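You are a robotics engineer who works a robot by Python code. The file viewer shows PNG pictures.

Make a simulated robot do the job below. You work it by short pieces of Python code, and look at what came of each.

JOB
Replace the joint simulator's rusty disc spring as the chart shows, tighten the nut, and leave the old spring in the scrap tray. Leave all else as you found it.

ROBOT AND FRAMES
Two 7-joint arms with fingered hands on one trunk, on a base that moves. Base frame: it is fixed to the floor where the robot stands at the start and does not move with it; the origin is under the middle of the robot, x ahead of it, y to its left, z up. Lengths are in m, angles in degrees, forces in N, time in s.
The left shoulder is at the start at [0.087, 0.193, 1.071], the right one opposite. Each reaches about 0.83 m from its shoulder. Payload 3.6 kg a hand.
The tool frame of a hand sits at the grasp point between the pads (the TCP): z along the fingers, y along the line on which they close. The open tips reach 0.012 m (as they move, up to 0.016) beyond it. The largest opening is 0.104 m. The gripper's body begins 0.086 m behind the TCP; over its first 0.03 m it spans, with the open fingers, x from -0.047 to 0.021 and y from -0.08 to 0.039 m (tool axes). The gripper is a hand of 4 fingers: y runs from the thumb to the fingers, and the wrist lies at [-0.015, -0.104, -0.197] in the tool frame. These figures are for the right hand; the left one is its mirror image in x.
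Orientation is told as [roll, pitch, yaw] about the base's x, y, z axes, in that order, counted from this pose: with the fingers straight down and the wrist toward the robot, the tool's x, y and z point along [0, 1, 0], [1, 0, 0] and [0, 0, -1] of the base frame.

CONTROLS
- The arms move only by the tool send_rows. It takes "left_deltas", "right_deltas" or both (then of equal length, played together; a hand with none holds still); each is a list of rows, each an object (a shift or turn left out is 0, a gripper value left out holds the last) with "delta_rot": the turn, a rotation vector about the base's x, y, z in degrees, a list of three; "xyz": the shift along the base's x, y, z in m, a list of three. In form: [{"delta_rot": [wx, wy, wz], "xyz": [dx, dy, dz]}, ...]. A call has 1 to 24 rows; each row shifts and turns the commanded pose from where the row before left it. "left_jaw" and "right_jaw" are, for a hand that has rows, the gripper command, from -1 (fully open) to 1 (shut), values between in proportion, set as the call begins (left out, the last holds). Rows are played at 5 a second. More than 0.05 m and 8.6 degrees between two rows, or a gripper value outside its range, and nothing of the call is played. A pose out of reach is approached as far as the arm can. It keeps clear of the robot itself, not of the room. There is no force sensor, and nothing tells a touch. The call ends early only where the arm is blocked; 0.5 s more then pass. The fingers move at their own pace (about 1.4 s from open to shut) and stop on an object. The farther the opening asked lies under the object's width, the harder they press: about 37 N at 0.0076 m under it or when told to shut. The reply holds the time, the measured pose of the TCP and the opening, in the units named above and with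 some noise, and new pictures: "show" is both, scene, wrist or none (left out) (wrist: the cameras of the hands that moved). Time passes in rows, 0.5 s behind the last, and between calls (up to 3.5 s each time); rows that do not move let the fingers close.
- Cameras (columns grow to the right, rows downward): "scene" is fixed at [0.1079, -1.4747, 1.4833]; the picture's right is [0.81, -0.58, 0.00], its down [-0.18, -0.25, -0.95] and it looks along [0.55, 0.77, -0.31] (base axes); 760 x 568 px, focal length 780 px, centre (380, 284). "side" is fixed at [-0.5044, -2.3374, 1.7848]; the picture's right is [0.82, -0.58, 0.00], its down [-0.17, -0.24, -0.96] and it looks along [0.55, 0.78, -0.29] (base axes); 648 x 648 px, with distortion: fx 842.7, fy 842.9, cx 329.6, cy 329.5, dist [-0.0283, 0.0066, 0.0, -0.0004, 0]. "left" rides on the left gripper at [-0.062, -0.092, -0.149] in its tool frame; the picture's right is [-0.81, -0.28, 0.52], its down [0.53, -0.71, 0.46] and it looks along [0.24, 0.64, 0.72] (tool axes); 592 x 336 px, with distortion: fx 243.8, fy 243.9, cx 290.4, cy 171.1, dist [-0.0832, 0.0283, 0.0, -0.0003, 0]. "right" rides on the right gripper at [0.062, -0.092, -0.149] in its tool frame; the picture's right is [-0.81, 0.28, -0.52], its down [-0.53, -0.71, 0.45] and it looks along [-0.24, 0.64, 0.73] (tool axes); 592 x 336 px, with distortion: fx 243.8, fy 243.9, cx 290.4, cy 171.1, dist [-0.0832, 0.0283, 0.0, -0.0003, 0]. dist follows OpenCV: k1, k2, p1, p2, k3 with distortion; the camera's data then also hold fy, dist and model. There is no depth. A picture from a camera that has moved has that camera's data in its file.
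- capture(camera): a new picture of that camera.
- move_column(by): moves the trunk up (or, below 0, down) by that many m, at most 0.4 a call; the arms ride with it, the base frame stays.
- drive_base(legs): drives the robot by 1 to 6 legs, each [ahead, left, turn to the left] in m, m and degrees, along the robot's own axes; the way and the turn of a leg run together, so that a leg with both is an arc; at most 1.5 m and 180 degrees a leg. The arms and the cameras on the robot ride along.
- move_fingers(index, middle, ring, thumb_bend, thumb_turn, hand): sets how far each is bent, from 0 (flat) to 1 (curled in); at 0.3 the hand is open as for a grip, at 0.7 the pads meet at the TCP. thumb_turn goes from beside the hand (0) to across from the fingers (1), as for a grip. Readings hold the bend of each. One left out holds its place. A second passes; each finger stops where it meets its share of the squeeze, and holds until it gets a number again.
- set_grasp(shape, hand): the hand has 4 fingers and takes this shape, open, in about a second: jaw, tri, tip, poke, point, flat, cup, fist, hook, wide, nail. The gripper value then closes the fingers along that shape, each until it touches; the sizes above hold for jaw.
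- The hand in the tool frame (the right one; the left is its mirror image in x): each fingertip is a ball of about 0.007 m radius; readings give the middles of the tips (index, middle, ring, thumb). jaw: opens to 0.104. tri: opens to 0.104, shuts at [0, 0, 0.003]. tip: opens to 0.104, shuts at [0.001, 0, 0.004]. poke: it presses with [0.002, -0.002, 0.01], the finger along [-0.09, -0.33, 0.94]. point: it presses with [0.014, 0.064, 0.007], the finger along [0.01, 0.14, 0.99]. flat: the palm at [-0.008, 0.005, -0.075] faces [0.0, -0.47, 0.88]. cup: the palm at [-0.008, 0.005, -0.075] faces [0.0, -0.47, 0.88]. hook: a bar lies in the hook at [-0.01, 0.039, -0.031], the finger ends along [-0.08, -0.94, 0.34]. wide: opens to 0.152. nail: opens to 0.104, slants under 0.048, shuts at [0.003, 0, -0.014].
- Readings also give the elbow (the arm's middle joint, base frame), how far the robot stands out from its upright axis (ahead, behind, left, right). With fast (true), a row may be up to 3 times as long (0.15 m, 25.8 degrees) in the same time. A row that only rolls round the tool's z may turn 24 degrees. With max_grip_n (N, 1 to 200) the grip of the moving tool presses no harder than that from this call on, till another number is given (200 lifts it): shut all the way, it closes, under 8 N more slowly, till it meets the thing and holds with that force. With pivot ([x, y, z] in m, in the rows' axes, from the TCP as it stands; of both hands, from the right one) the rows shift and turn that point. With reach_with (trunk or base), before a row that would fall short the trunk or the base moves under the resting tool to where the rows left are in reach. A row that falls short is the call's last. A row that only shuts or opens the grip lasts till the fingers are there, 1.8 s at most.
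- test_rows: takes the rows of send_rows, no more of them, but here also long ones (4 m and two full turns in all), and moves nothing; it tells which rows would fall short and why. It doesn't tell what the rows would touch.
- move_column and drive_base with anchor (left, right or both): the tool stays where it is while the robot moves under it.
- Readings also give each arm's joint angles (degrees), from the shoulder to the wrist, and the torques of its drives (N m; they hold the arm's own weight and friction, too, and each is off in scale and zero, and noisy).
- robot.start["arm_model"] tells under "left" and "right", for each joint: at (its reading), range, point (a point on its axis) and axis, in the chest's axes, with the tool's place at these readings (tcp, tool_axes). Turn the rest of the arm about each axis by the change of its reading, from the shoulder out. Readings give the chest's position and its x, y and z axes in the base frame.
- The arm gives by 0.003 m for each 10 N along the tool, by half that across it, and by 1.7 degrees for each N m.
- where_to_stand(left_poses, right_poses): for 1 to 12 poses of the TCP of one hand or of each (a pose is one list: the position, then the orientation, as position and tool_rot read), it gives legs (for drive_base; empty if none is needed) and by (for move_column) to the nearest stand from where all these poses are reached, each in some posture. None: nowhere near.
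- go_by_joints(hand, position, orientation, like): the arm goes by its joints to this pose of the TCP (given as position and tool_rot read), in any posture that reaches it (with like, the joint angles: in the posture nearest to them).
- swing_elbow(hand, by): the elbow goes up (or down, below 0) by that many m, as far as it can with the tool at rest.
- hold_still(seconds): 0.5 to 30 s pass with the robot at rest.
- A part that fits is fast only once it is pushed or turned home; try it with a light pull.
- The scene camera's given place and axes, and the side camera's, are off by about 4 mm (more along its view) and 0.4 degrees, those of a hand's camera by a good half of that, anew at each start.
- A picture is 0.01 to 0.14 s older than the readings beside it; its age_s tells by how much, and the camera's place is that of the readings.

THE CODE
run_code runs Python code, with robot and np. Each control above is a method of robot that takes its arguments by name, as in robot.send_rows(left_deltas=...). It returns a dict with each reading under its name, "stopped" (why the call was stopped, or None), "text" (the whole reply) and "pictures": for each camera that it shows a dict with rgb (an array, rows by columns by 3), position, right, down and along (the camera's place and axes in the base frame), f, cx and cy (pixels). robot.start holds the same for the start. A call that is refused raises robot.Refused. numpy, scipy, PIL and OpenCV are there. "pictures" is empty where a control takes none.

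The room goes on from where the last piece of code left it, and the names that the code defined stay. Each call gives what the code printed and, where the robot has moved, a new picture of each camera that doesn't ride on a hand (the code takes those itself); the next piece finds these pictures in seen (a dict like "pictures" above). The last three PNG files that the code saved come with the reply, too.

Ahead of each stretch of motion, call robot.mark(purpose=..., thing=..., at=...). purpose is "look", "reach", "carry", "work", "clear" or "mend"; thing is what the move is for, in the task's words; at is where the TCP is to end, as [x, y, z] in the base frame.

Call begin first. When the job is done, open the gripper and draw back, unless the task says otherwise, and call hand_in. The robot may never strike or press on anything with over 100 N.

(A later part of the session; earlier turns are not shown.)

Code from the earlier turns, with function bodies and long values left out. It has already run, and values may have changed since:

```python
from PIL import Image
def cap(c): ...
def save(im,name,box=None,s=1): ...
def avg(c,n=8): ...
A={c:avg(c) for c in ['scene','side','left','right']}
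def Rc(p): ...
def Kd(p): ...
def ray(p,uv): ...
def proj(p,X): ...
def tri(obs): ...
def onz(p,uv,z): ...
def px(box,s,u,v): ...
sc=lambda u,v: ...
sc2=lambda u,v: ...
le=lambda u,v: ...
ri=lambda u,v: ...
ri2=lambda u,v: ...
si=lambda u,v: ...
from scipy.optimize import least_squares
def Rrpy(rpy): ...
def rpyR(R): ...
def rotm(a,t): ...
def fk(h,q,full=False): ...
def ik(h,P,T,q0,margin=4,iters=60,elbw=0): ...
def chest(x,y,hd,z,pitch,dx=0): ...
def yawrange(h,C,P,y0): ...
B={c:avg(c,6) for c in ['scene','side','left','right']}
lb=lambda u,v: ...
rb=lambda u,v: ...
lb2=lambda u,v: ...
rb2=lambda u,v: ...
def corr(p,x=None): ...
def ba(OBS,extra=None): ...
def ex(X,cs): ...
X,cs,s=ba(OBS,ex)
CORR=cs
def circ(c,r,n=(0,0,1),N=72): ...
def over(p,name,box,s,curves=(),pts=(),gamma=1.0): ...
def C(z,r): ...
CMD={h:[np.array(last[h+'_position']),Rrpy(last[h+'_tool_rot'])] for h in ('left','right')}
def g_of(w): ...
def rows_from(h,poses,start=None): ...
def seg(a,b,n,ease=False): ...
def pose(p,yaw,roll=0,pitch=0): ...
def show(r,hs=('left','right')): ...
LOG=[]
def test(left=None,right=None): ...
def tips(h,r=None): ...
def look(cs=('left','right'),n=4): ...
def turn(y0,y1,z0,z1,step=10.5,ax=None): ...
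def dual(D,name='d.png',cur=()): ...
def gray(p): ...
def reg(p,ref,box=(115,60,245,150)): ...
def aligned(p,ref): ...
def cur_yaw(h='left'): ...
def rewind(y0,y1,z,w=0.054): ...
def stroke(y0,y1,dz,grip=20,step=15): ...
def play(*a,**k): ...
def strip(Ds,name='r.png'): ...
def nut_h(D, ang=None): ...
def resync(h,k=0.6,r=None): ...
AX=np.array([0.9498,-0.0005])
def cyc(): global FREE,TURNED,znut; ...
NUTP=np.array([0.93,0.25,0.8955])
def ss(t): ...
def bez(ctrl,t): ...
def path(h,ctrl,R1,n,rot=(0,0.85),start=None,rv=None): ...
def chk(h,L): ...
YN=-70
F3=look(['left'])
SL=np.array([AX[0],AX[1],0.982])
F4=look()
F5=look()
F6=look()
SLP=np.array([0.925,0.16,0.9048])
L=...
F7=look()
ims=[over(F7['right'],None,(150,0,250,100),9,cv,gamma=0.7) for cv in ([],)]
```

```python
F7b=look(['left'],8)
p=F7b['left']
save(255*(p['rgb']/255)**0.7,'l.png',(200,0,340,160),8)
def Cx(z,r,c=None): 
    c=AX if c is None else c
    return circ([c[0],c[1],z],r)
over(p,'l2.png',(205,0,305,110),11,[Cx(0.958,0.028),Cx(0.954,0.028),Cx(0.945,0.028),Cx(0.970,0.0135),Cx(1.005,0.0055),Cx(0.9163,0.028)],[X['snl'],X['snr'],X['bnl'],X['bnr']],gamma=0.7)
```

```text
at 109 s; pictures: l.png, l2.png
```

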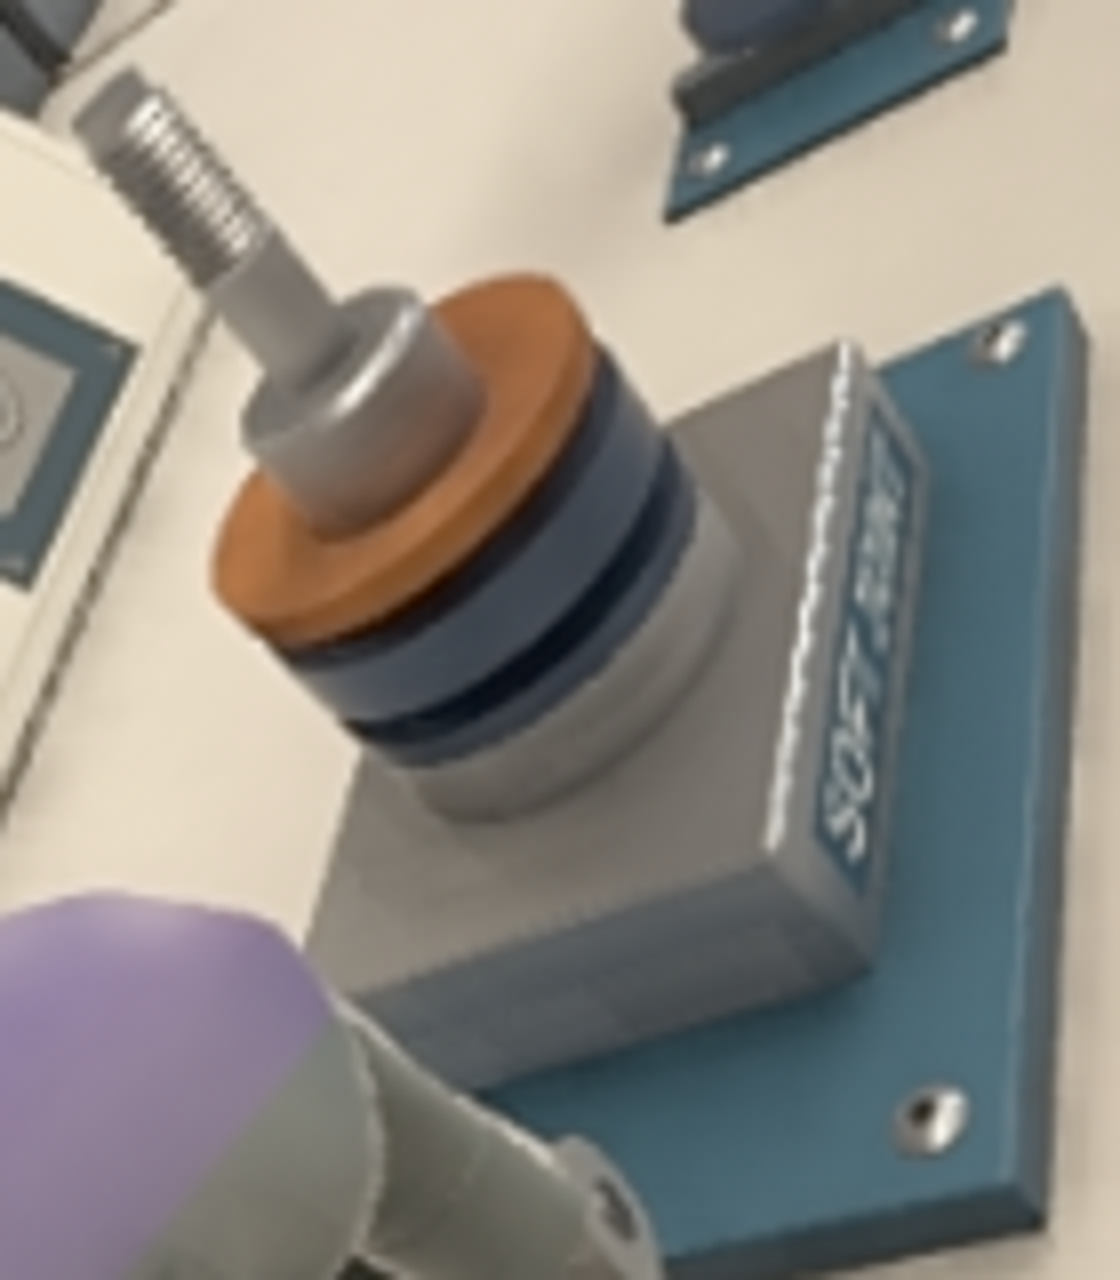

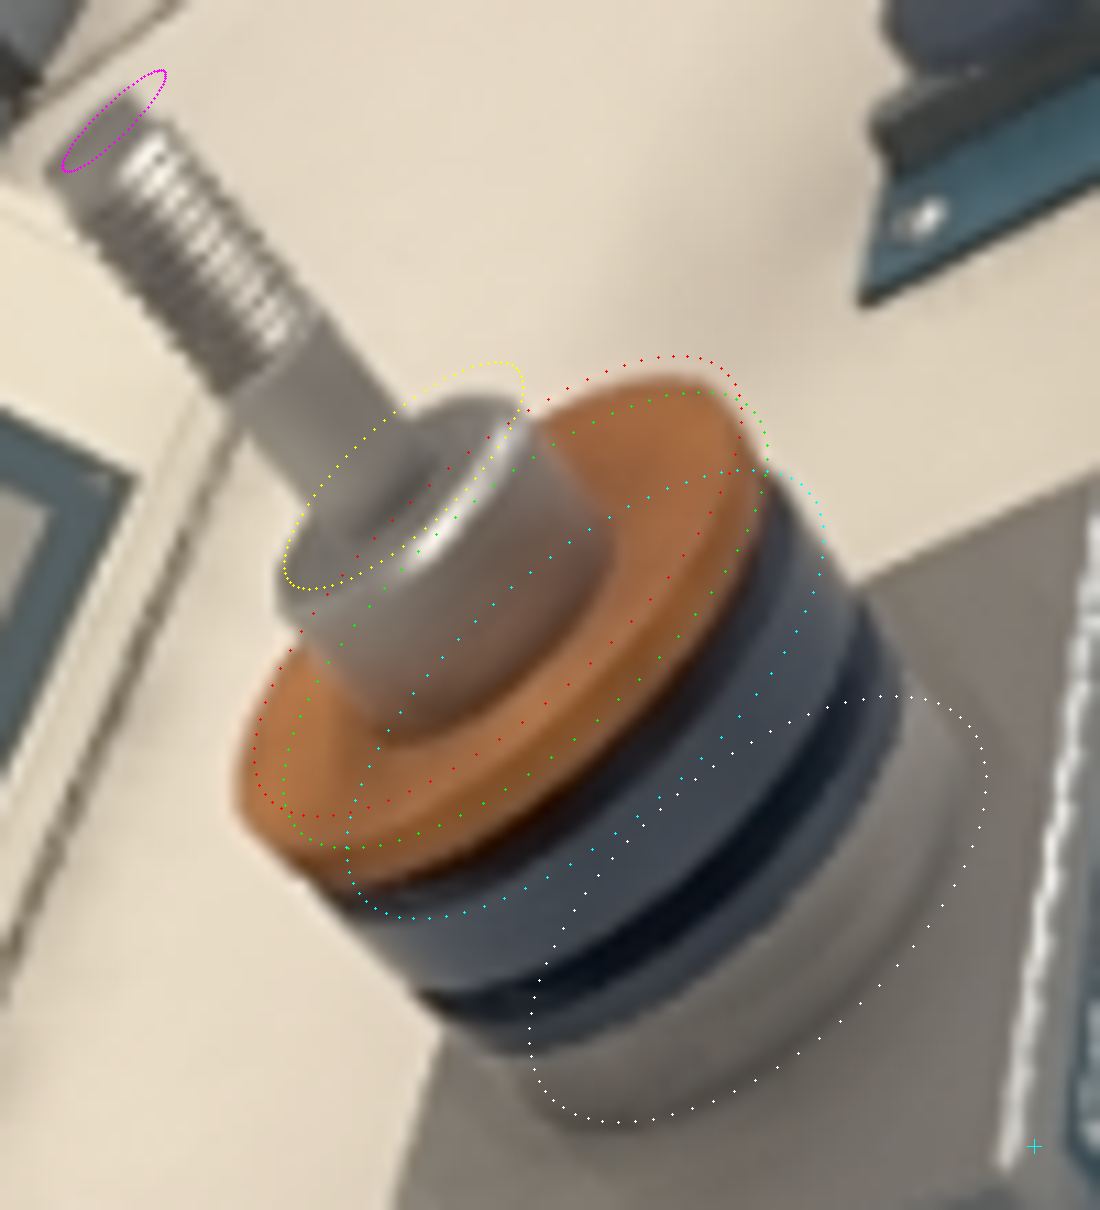

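```python
def fixpose(p,obs,sp=0.0015,sr=0.3):
    base=corr(p)
    def f(x):
        q=corr(base,x)
        return np.r_[np.concatenate([(proj(q,Xk)[0]-uv)/0.4 for Xk,uv in obs]),x[:3]/sp,x[3:]/np.radians(sr)]
    s=least_squares(f,np.zeros(6),x_scale=0.001); q=corr(base,s.x); q['name']='none'
    print('fix',(s.x[:3]*1000).round(1),np.degrees(s.x[3:]).round(2),'res',(s.fun[:-6]*0.4).round(1))
    return q
CORR['none']=np.zeros(6)
u=lambda a,b:px((200,0),8,a,b)
q=fixpose(p,[(X['snl'],u(920,1108)),(X['snr'],u(993,337)),(X['pnl'],u(1012,1183)),(X['pnr'],u(1058,288)),(X['rfl'],u(708,155)),(X['rnl'],u(955,20))])
c=X['stud'][:2]
over(q,'l2.png',(205,0,305,110),11,[Cx(0.957,0.028,c),Cx(0.952,0.028,c),Cx(0.9445,0.028,c),Cx(0.968,0.013,c),Cx(1.0045,0.005,c),Cx(0.9163,0.028,c),Cx(0.9355,0.028,c)],[X['snl'],X['snr'],X['bnl'],X['bnr']],gamma=0.7)
```

```text
fix [ 2.3 -1.3 -0.4] [ 0.05 -0.12  0.27] res [ 0.2  0.6 -0.2  0.2 -0.1 -0.7  0.8 -0.3 -0.5  0.  -0.1  0.2]
at 109 s; pictures: l2.png
```

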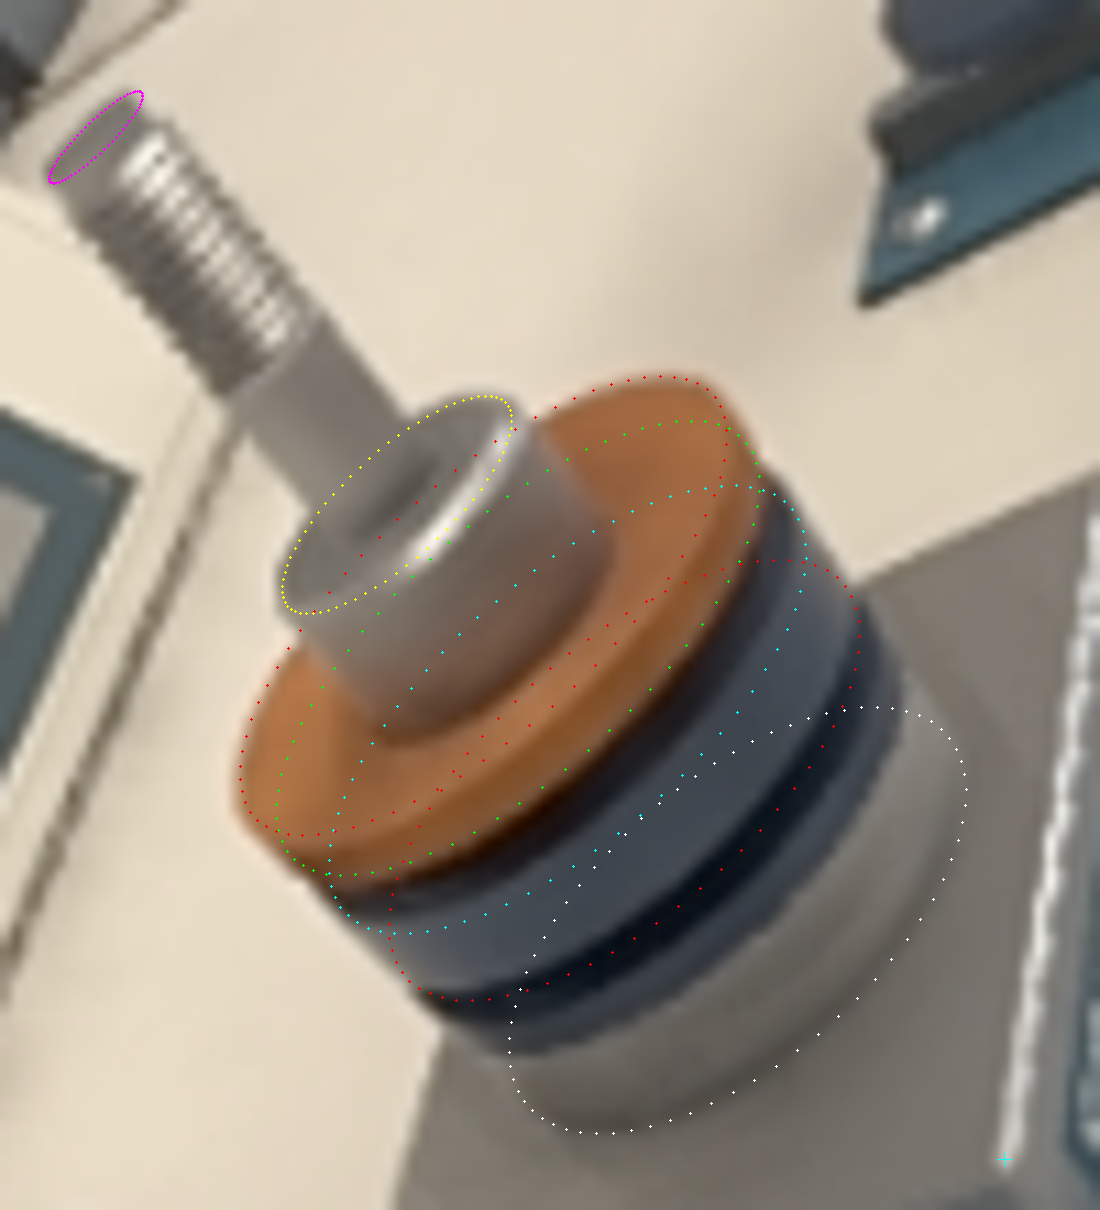

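```python
robot.mark(purpose='clear',thing='sleeve',at=[0.925,0.165,0.945])
r=play(left=[CMD['left']]+[pose(SLP+d,YN) for d in ([0,0,0.004],[0,0,0.014],[0,0,0.028],[0,0.005,0.04])],lj=g_of(0.066),quiet=True)
F8=look(['left'])
RU=np.array([0.9498,-0.0003,0.957]); YR=20
robot.mark(purpose='reach',thing='rusty disc spring',at=RU.tolist())
r=robot.set_grasp(shape='tri',hand='right'); last=r
es=np.mean([np.array(x['right_position']) for x in LOG[-6:]+[r]],0); print(es-CMD['right'][0]); CMD['right'][0]=es
CMD['right'][1]=Rrpy(np.mean([x['right_tool_rot'] for x in LOG[-6:]],0))
Rr=path('right',[[0.925,-0.15,1.06],[0.95,-0.01,1.085],[RU[0],RU[1],1.01]],Rrpy([0,0,YR]),13)+[pose(RU+[0,0,dz],YR) for dz in (0.04,0.028,0.02)]
chk('right',Rr); print(np.array([p[0] for p in Rr]).round(3))
t=test(right=Rr+[pose(RU,YR)])
if 'every row' in t:
    r=play(right=Rr,rj=g_of(0.080)); G1=look()
    over(G1['left'],'l.png',(190,0,370,180),6,[Cx(0.957,0.028),Cx(1.0045,0.005)],tips('right'),gamma=0.7)
    over(G1['right'],'r.png',(200,130,380,310),6,[Cx(0.957,0.028),Cx(1.0045,0.005)],tips('right'),gamma=0.7)
```

```text
[-0.00147143 -0.00044286 -0.00071429]
max step 0.028 1.54 16
[[ 0.91  -0.223  1.014]
 [ 0.912 -0.211  1.021]
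 [ 0.916 -0.194  1.029]
 [ 0.92  -0.173  1.038]
 [ 0.924 -0.149  1.046]
 [ 0.929 -0.122  1.052]
 [ 0.934 -0.095  1.056]
 [ 0.939 -0.068  1.057]
 [ 0.943 -0.043  1.054]
 [ 0.947 -0.022  1.045]
 [ 0.949 -0.008  1.031]
 [ 0.95  -0.002  1.018]
 [ 0.95  -0.     1.01 ]
 [ 0.95  -0.     0.997]
 [ 0.95  -0.     0.985]
 [ 0.95  -0.     0.977]]
every row is in reach
right fingertips at the last pose, as now bent (base frame): [[1.003, 0.027, 0.955], [1.01, 0.012, 0.954], [0.953, -0.027, 1.009], [0.896, -0.02, 0.956]]
t 116.5 stopped None
right [0.9531, 0.0001, 0.9786] [0.3, -0.1, 20.3] w 0.0797 | err mm [3.3 0.4 1.6] deg [0.3 0.  0.3]
   tips [[0.0086, 0.0473, 0.0037], [-0.0085, 0.0479, 0.0039], [-0.0253, -0.0066, -0.0547], [-0.0008, -0.0472, 0.0031]] bend [0.39, 0.39, 0.95, 0.4, 0.99]
   q [93.5, 8.3, -73.0, 96.1, -139.0, 82.3, -127.7] tau [15.46, -1.91, 5.45, 2.83, -0.4, -0.26, 0.0] elb [0.7598, -0.3125, 1.1082]
at 117 s; pictures: scene, side, l.png, r.png
```

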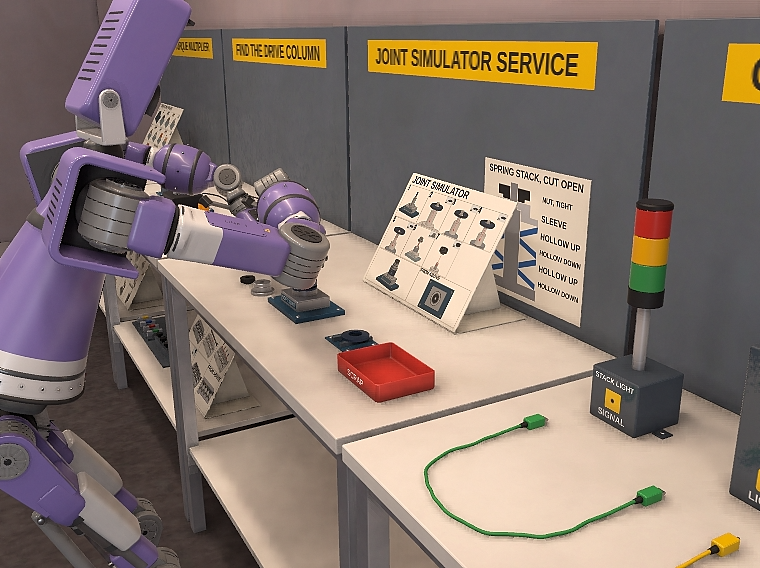

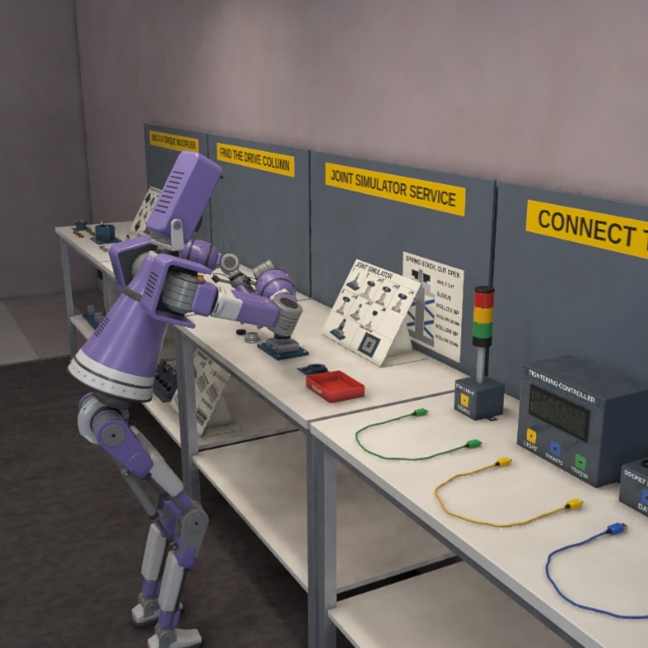

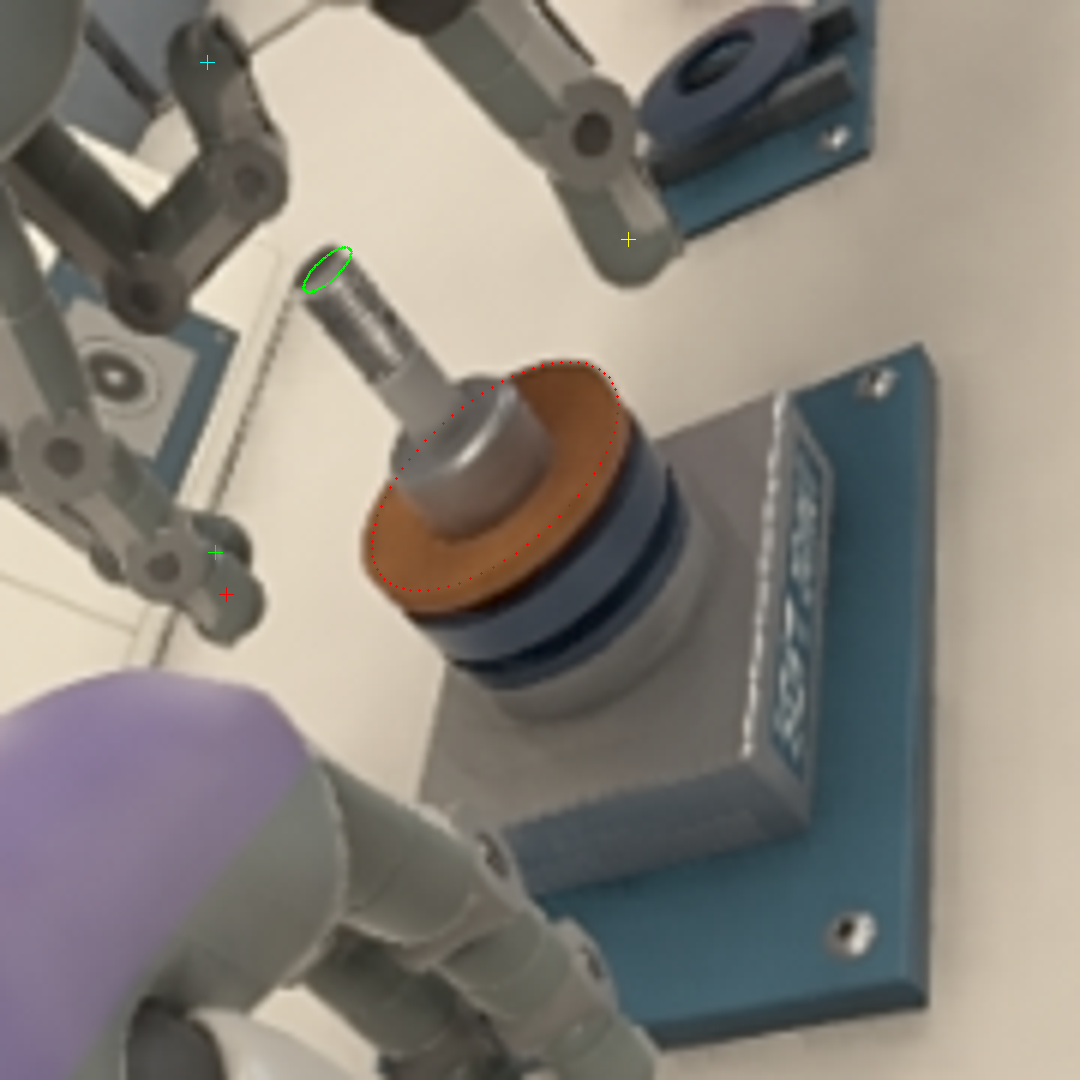

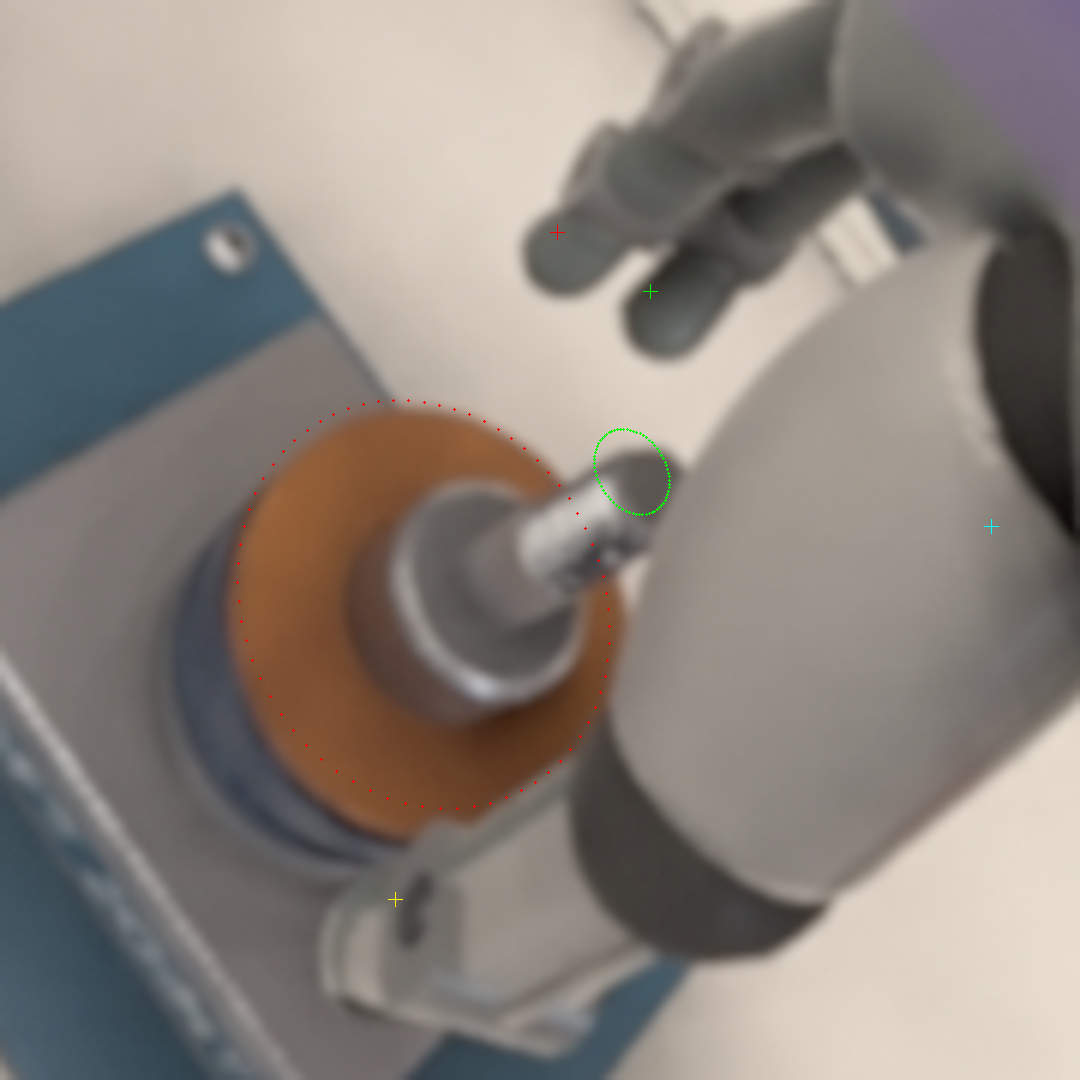

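```python
u=lambda a,b:px((190,0),6,a,b)
c=X['stud'][:2]
ql=fixpose(G1['left'],[(X['snl'],u(845,929)),(X['snr'],u(873,380)),(X['pnl'],u(908,978)),(X['pnr'],u(920,344)),(X['rnl'],u(834,134)),(np.r_[c,1.0045],u(323,270))])
v=lambda a,b:px((200,130),6,a,b)
qr=fixpose(G1['right'],[(X['sfl'],v(234,240)),(X['pfl'],v(238,188)),(np.r_[c,0.968],v(490,590)),(np.r_[c,1.0045],v(648,487)),(X['bfl'],v(322,316))])
T=tips('right')
for n,ol,orr,i in (('index',u(226,607),v(565,255),0),('middle',u(213,548),v(668,318),1),('thumb',u(632,247),None,3)):
    if orr is not None: print(n,tri([(ql,ol),(qr,orr)]),'reading',T[i].round(4))
    else:
        o,d=ray(ql,ol); print(n,(o+d*((T[i]-o)@d)).round(4),'reading',T[i].round(4))
print(qr['position'],corr(G1['right'])['position'])
Rt=Rrpy(last['right_tool_rot']); print('TCP from right cam',qr['position']-Rt@np.array([0.0618,-0.0915,-0.149]))
```

```text
fix [ 1.  -0.5 -0.7] [ 0.15 -0.14  0.12] res [ 0.3  0.2 -0.   0.2 -0.1 -0.4  0.3  0.  -0.2  0.1 -0.2 -0.1]
fix [-1.6 -1.9  2.1] [0.08 0.25 0.05] res [ 0.4  0.4  0.   0.  -0.3 -0.9  0.3  0.3 -0.4  0.3]
index (array([0.99548113, 0.02433578, 0.97145468]), [array([0.4, 0. ]), array([ 0.3, -0.4])]) reading [0.9945 0.0246 0.975 ]
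middle (array([1.00055963, 0.00715096, 0.97362069]), [array([0.4, 0. ]), array([ 0.3, -0.4])]) reading [1.001  0.0088 0.9747]
thumb [ 0.9079 -0.0164  0.9735] reading [ 0.9091 -0.017   0.9754]
[0.84679985 0.02756427 1.12654326] [0.84531775 0.02509914 1.12807048]
TCP from right cam [0.95403065 0.00217021 0.97738165]
at 117 s; pictures: none, as the robot has not moved
```

```python
CMD['right'][0]=np.array([0.9530,0.0003,0.9770])
RU=np.array([0.9497,-0.0002,0.9572])
r=play(right=[pose(RU+d,YR) for d in ([0.0015,0,0.014],[0,0,0.007],[0,0,0.002],[0,0,0])],show='wrist')
pw=r['pictures']['right']; Rt=Rrpy(r['right_tool_rot'])
print('mount',Rt.T@(pw['position']-np.array(r['right_position'])),(Rc(pw)@Rt).round(4))
MOUNT={'right':(Rt.T@(pw['position']-np.array(r['right_position'])),Rc(pw)@Rt)}
r=play(rj=1.0,max_grip_n=12); G2=look()
over(G2['left'],'l.png',(200,20,340,160),8,[],tips('right'),gamma=0.7)
over(G2['right'],'r.png',(220,140,380,300),6,[],gamma=0.7)
```

```text
t 117.6 stopped None
right [0.9501, 0.0008, 0.9575] [0.3, -0.1, 20.3] w 0.0797 | err mm [0.4 1.  0.3] deg [0.3 0.  0.3]
   tips [[0.0086, 0.0473, 0.0037], [-0.0085, 0.0479, 0.0039], [-0.0253, -0.0066, -0.0547], [-0.0008, -0.0472, 0.0031]] bend [0.39, 0.39, 0.95, 0.4, 0.99]
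   q [91.6, 8.8, -74.7, 96.4, -140.9, 80.5, -126.8] tau [15.5, -1.6, 5.97, 2.8, -0.46, -0.37, -0.02] elb [0.7568, -0.3166, 1.0974]
mount [ 0.06179442 -0.09232233 -0.14963986] [[-0.8102  0.2755 -0.5174]
 [-0.5328 -0.7139  0.4544]
 [-0.2442  0.6438  0.7252]]
t 119.3 stopped None
right [0.9505, 0.001, 0.9578] [0.3, -0.2, 20.3] w 0.0535 | err mm [0.8 1.2 0.6] deg [ 0.4 -0.1  0.3]
   tips [[0.0091, 0.0318, 0.0045], [-0.0092, 0.034, 0.0043], [-0.0253, -0.0066, -0.0547], [0.0007, -0.0365, 0.0029]] bend [0.5, 0.49, 0.95, 0.49, 1.0]
   q [91.7, 8.8, -74.7, 96.4, -140.9, 80.5, -126.8] tau [15.61, -2.17, 5.58, 2.65, -0.22, -0.23, -0.11] elb [0.7568, -0.3166, 1.0974]
at 119 s; pictures: scene, side, l.png, r.png
```

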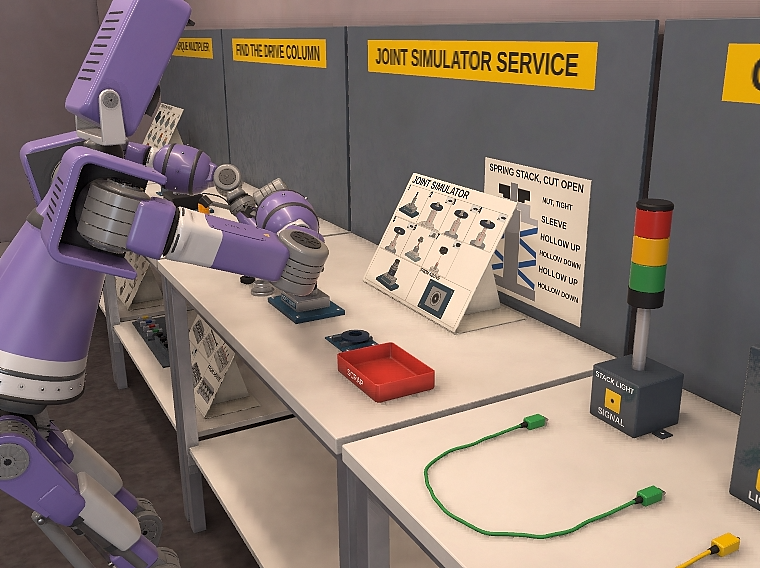

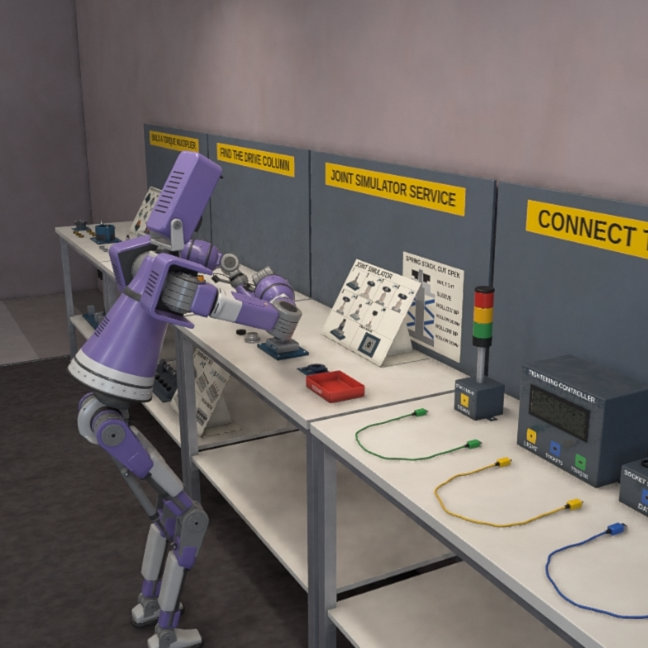

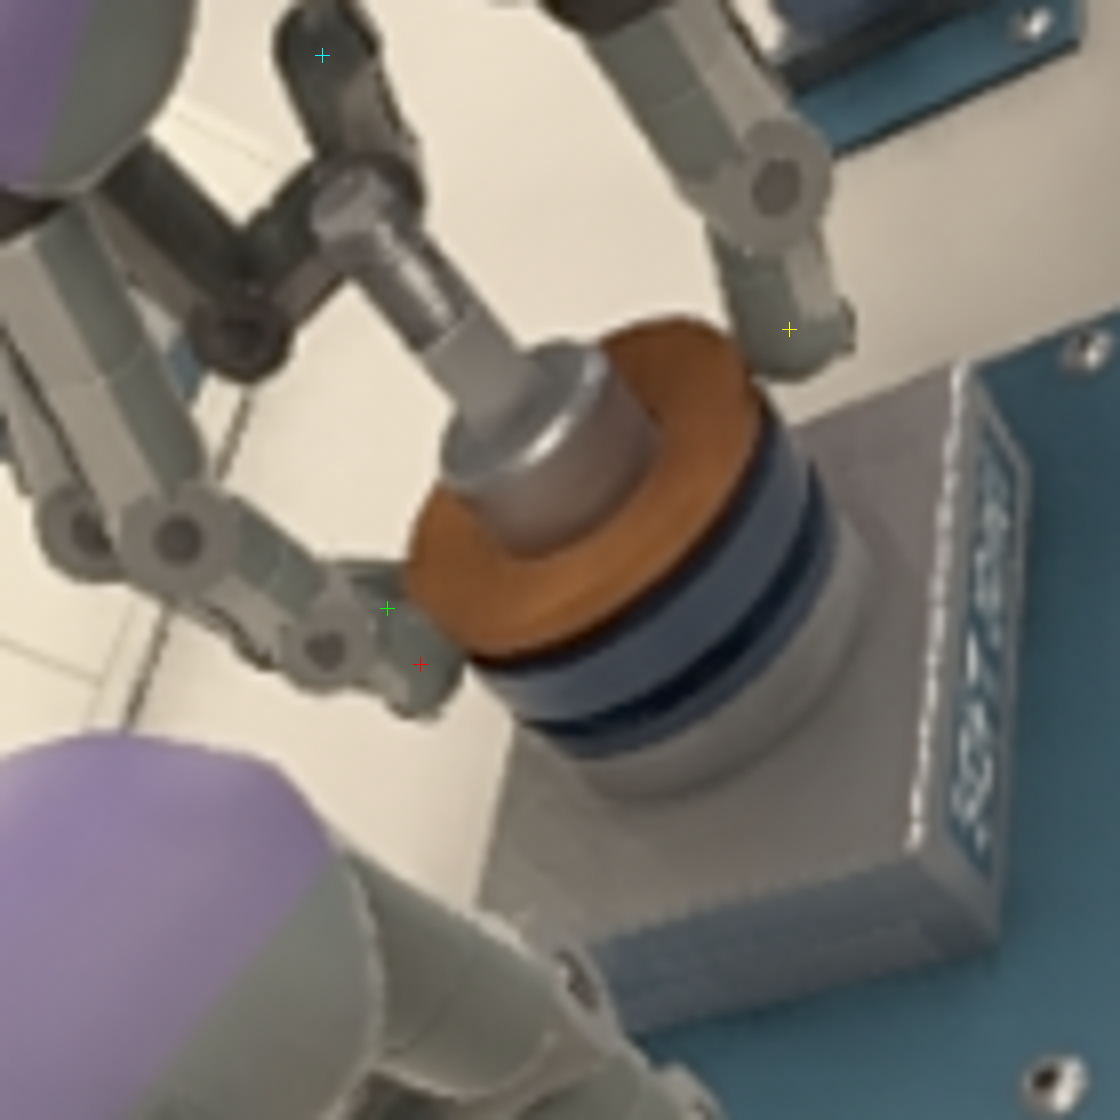

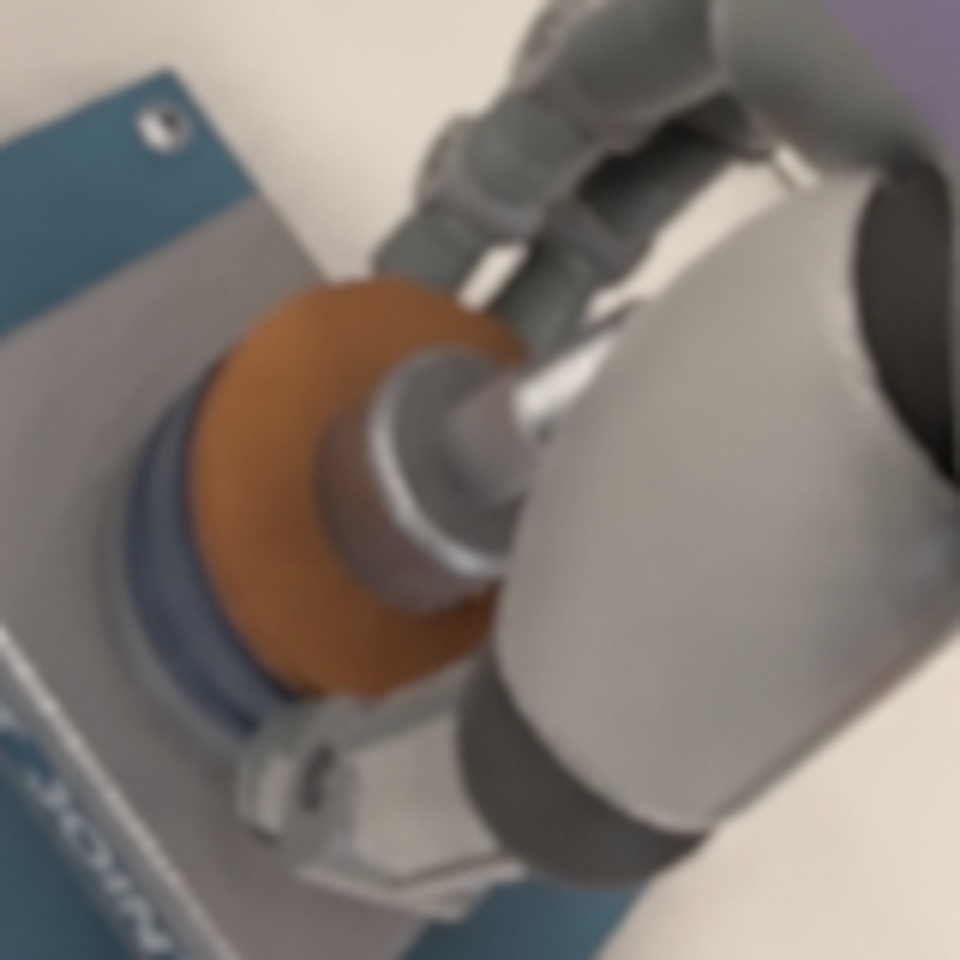

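```python
TR=np.array([0.872,-0.42,0.897])
robot.mark(purpose='carry',thing='rusty disc spring',at=TR.tolist())
r=play(right=[pose(RU+[0,0,dz],YR) for dz in (0.002,0.005,0.009,0.014,0.021,0.031,0.044,0.057,0.066)]); G3=look()
over(G3['left'],'l.png',(170,0,340,160),7,[],tips('right'),gamma=0.7)
over(G3['right'],'r.png',(220,140,380,300),6,[],gamma=0.7)
# tray rim from the earlier right picture and the scene picture
qs=corr(A['scene']); qb=corr(B['right'])
print('tray far-left top',tri([(qs,sc2(762,272)[1]),(qb,px((0,0),2,468,508))]))
print('tray far-right top',tri([(qs,sc2(1197,555)[1]),(qb,px((0,0),2,638,590))]))
for n,uv in [('nl',(225,392)),('nr',(630,705))]: print(n,onz(qs,sc2(*uv)[1],0.916))
print('floor corner',onz(qs,sc2(757,425)[1],0.883))
```

```text
t 121.6 stopped None
right [0.9494, -0.0007, 1.0236] [0.3, -0.1, 20.3] w 0.0484 | err mm [-0.3 -0.5  0.4] deg [0.3 0.  0.3]
   tips [[0.0087, 0.0315, 0.0042], [-0.009, 0.0325, 0.0046], [-0.0249, -0.0052, -0.0646], [0.0006, -0.0331, 0.0032]] bend [0.51, 0.51, 1.0, 0.51, 1.0]
   q [97.8, 7.7, -69.6, 97.7, -134.8, 87.3, -127.9] tau [17.05, -1.17, 6.39, 2.11, -0.37, -0.47, -0.05] elb [0.7647, -0.3117, 1.1318]
tray far-left top (array([ 0.93228177, -0.35408708,  0.91538137]), [array([-0.6,  0.3]), array([ 0.7, -0.7])])
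tray far-right top (array([ 0.9138721 , -0.50807891,  0.91650478]), [array([-0.7,  0.4]), array([ 0.6, -0.7])])
nl [ 0.81808483 -0.34336549  0.916     ]
nr [ 0.80046777 -0.497579    0.916     ]
floor corner [ 0.9339358  -0.35225243  0.883     ]
at 122 s; pictures: scene, side, l.png, r.png
```

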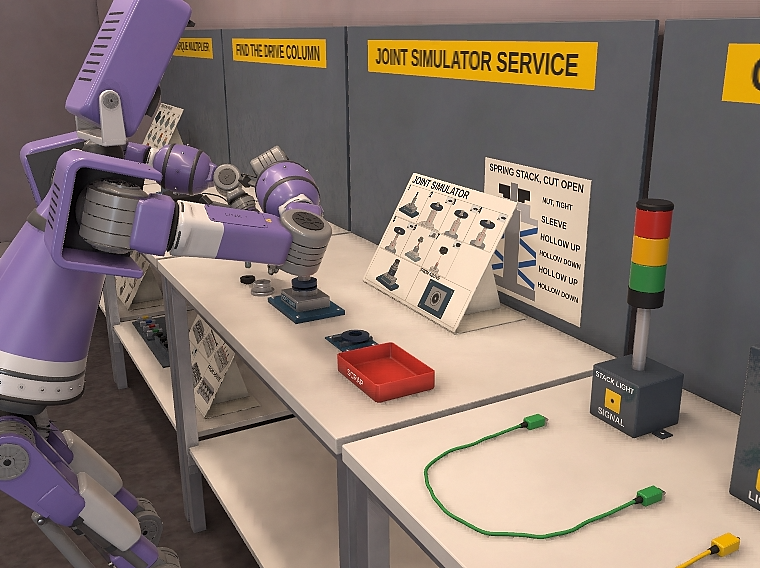

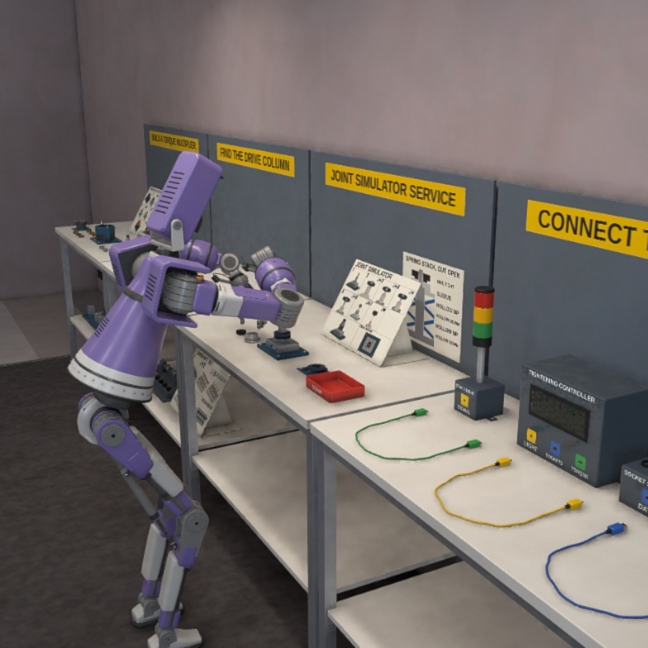

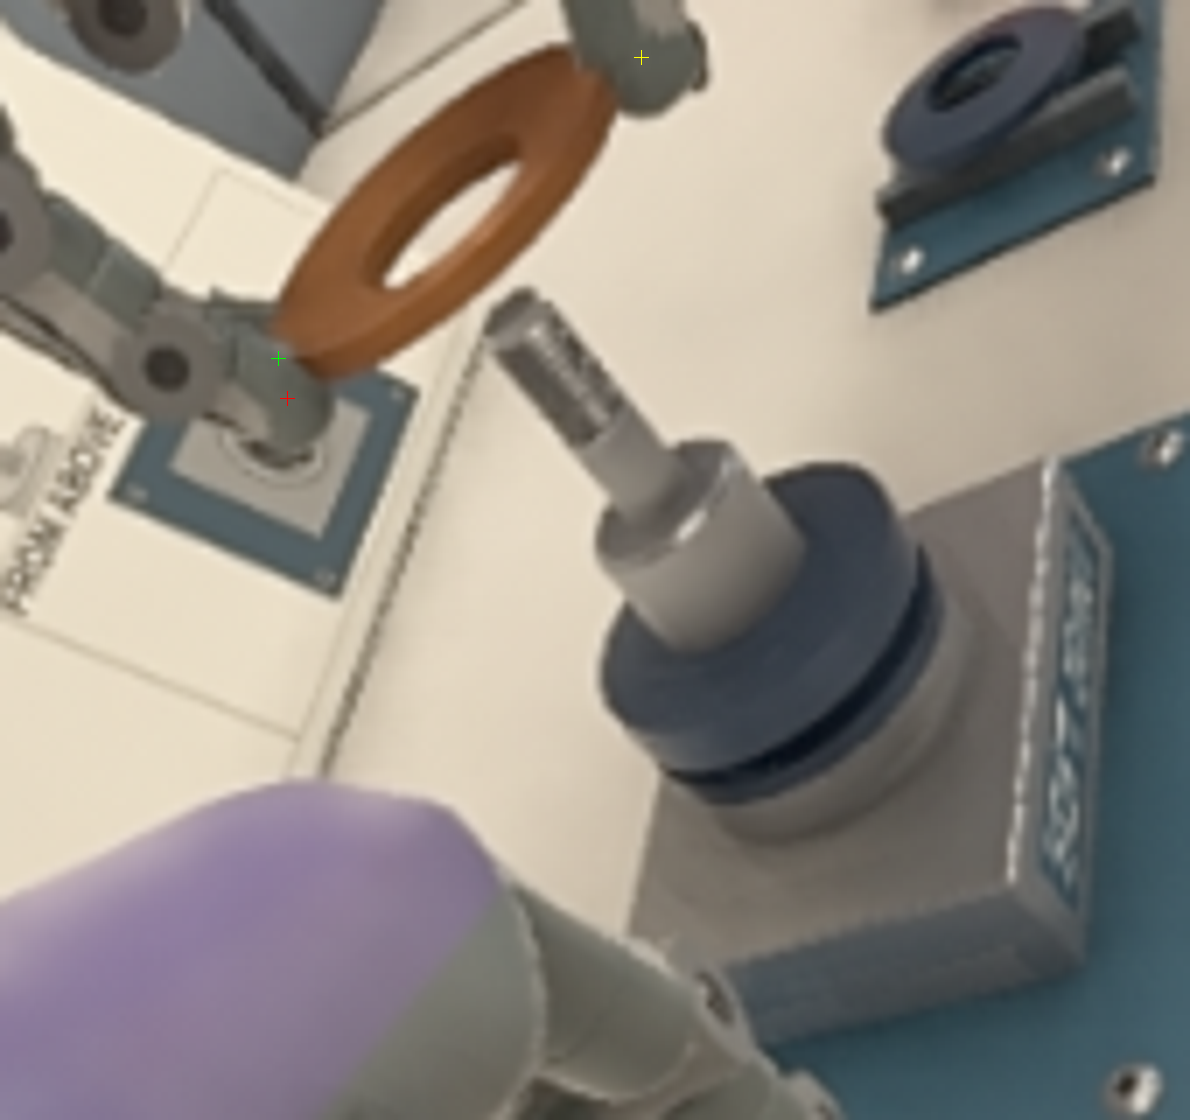

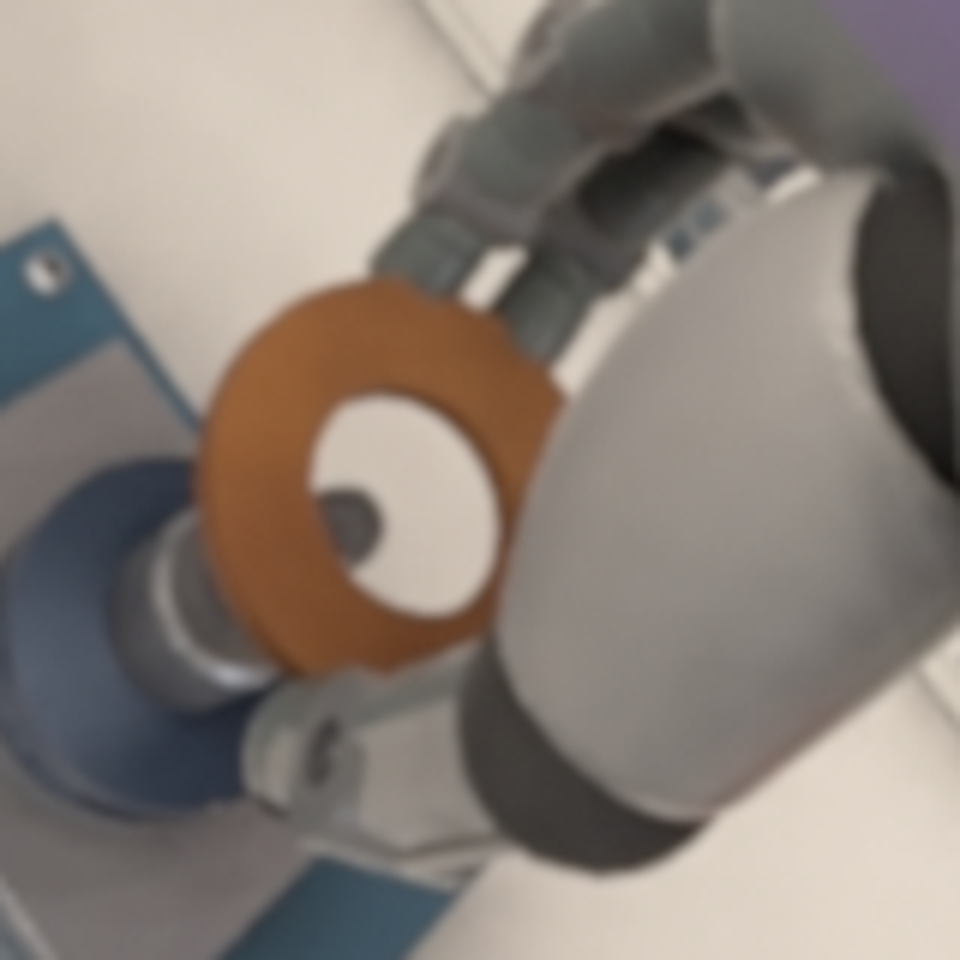

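```python
TR=np.array([0.866,-0.426,0.897]); YT=-65
robot.mark(purpose='carry',thing='rusty disc spring',at=TR.tolist())
Rr=path('right',[[0.93,-0.15,1.05],[TR[0],TR[1],1.06],[TR[0],TR[1],0.925]],Rrpy([0,0,YT]),19)+[pose(TR+[0,0,dz],YT) for dz in (0.016,0.007,0.002,0)]
chk('right',Rr); print(np.array([p[0] for p in Rr]).round(3)[-10:])
SP=np.array([0.9226,-0.2448,0.900])
t=test(right=Rr)
if 'every row' in t:
    r=play(right=Rr); G4=look(['right','scene'])
    save(G4['right'],'r.png',None,2); save(G4['scene'],'a.png',(300,260,460,420),6)
```

```text
max step 0.0353 6.04 23
[[ 0.877 -0.38   1.002]
 [ 0.872 -0.401  0.985]
 [ 0.868 -0.415  0.967]
 [ 0.867 -0.423  0.949]
 [ 0.866 -0.426  0.934]
 [ 0.866 -0.426  0.925]
 [ 0.866 -0.426  0.913]
 [ 0.866 -0.426  0.904]
 [ 0.866 -0.426  0.899]
 [ 0.866 -0.426  0.897]]
every row is in reach
right fingertips at the last pose, as now bent (base frame): [[0.886, -0.451, 0.894], [0.87, -0.459, 0.894], [0.839, -0.433, 0.963], [0.85, -0.397, 0.895]]
t 126.6 stopped None
right [0.8639, -0.4264, 0.8964] [0.1, 0.1, -64.6] w 0.0483 | err mm [-2.1 -0.4 -0.6] deg [ 0.1 -0.   0.4]
   tips [[0.0087, 0.0315, 0.0042], [-0.009, 0.0325, 0.0046], [-0.0253, -0.004, -0.0647], [0.0006, -0.0331, 0.0032]] bend [0.51, 0.51, 1.0, 0.52, 1.0]
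   q [96.2, 60.6, -91.1, 116.3, -138.9, 95.1, -63.9] tau [12.82, 3.51, 6.02, 1.23, -0.5, 0.4, -0.05] elb [0.6017, -0.5308, 1.1591]
at 127 s; pictures: scene, side, r.png, a.png
```

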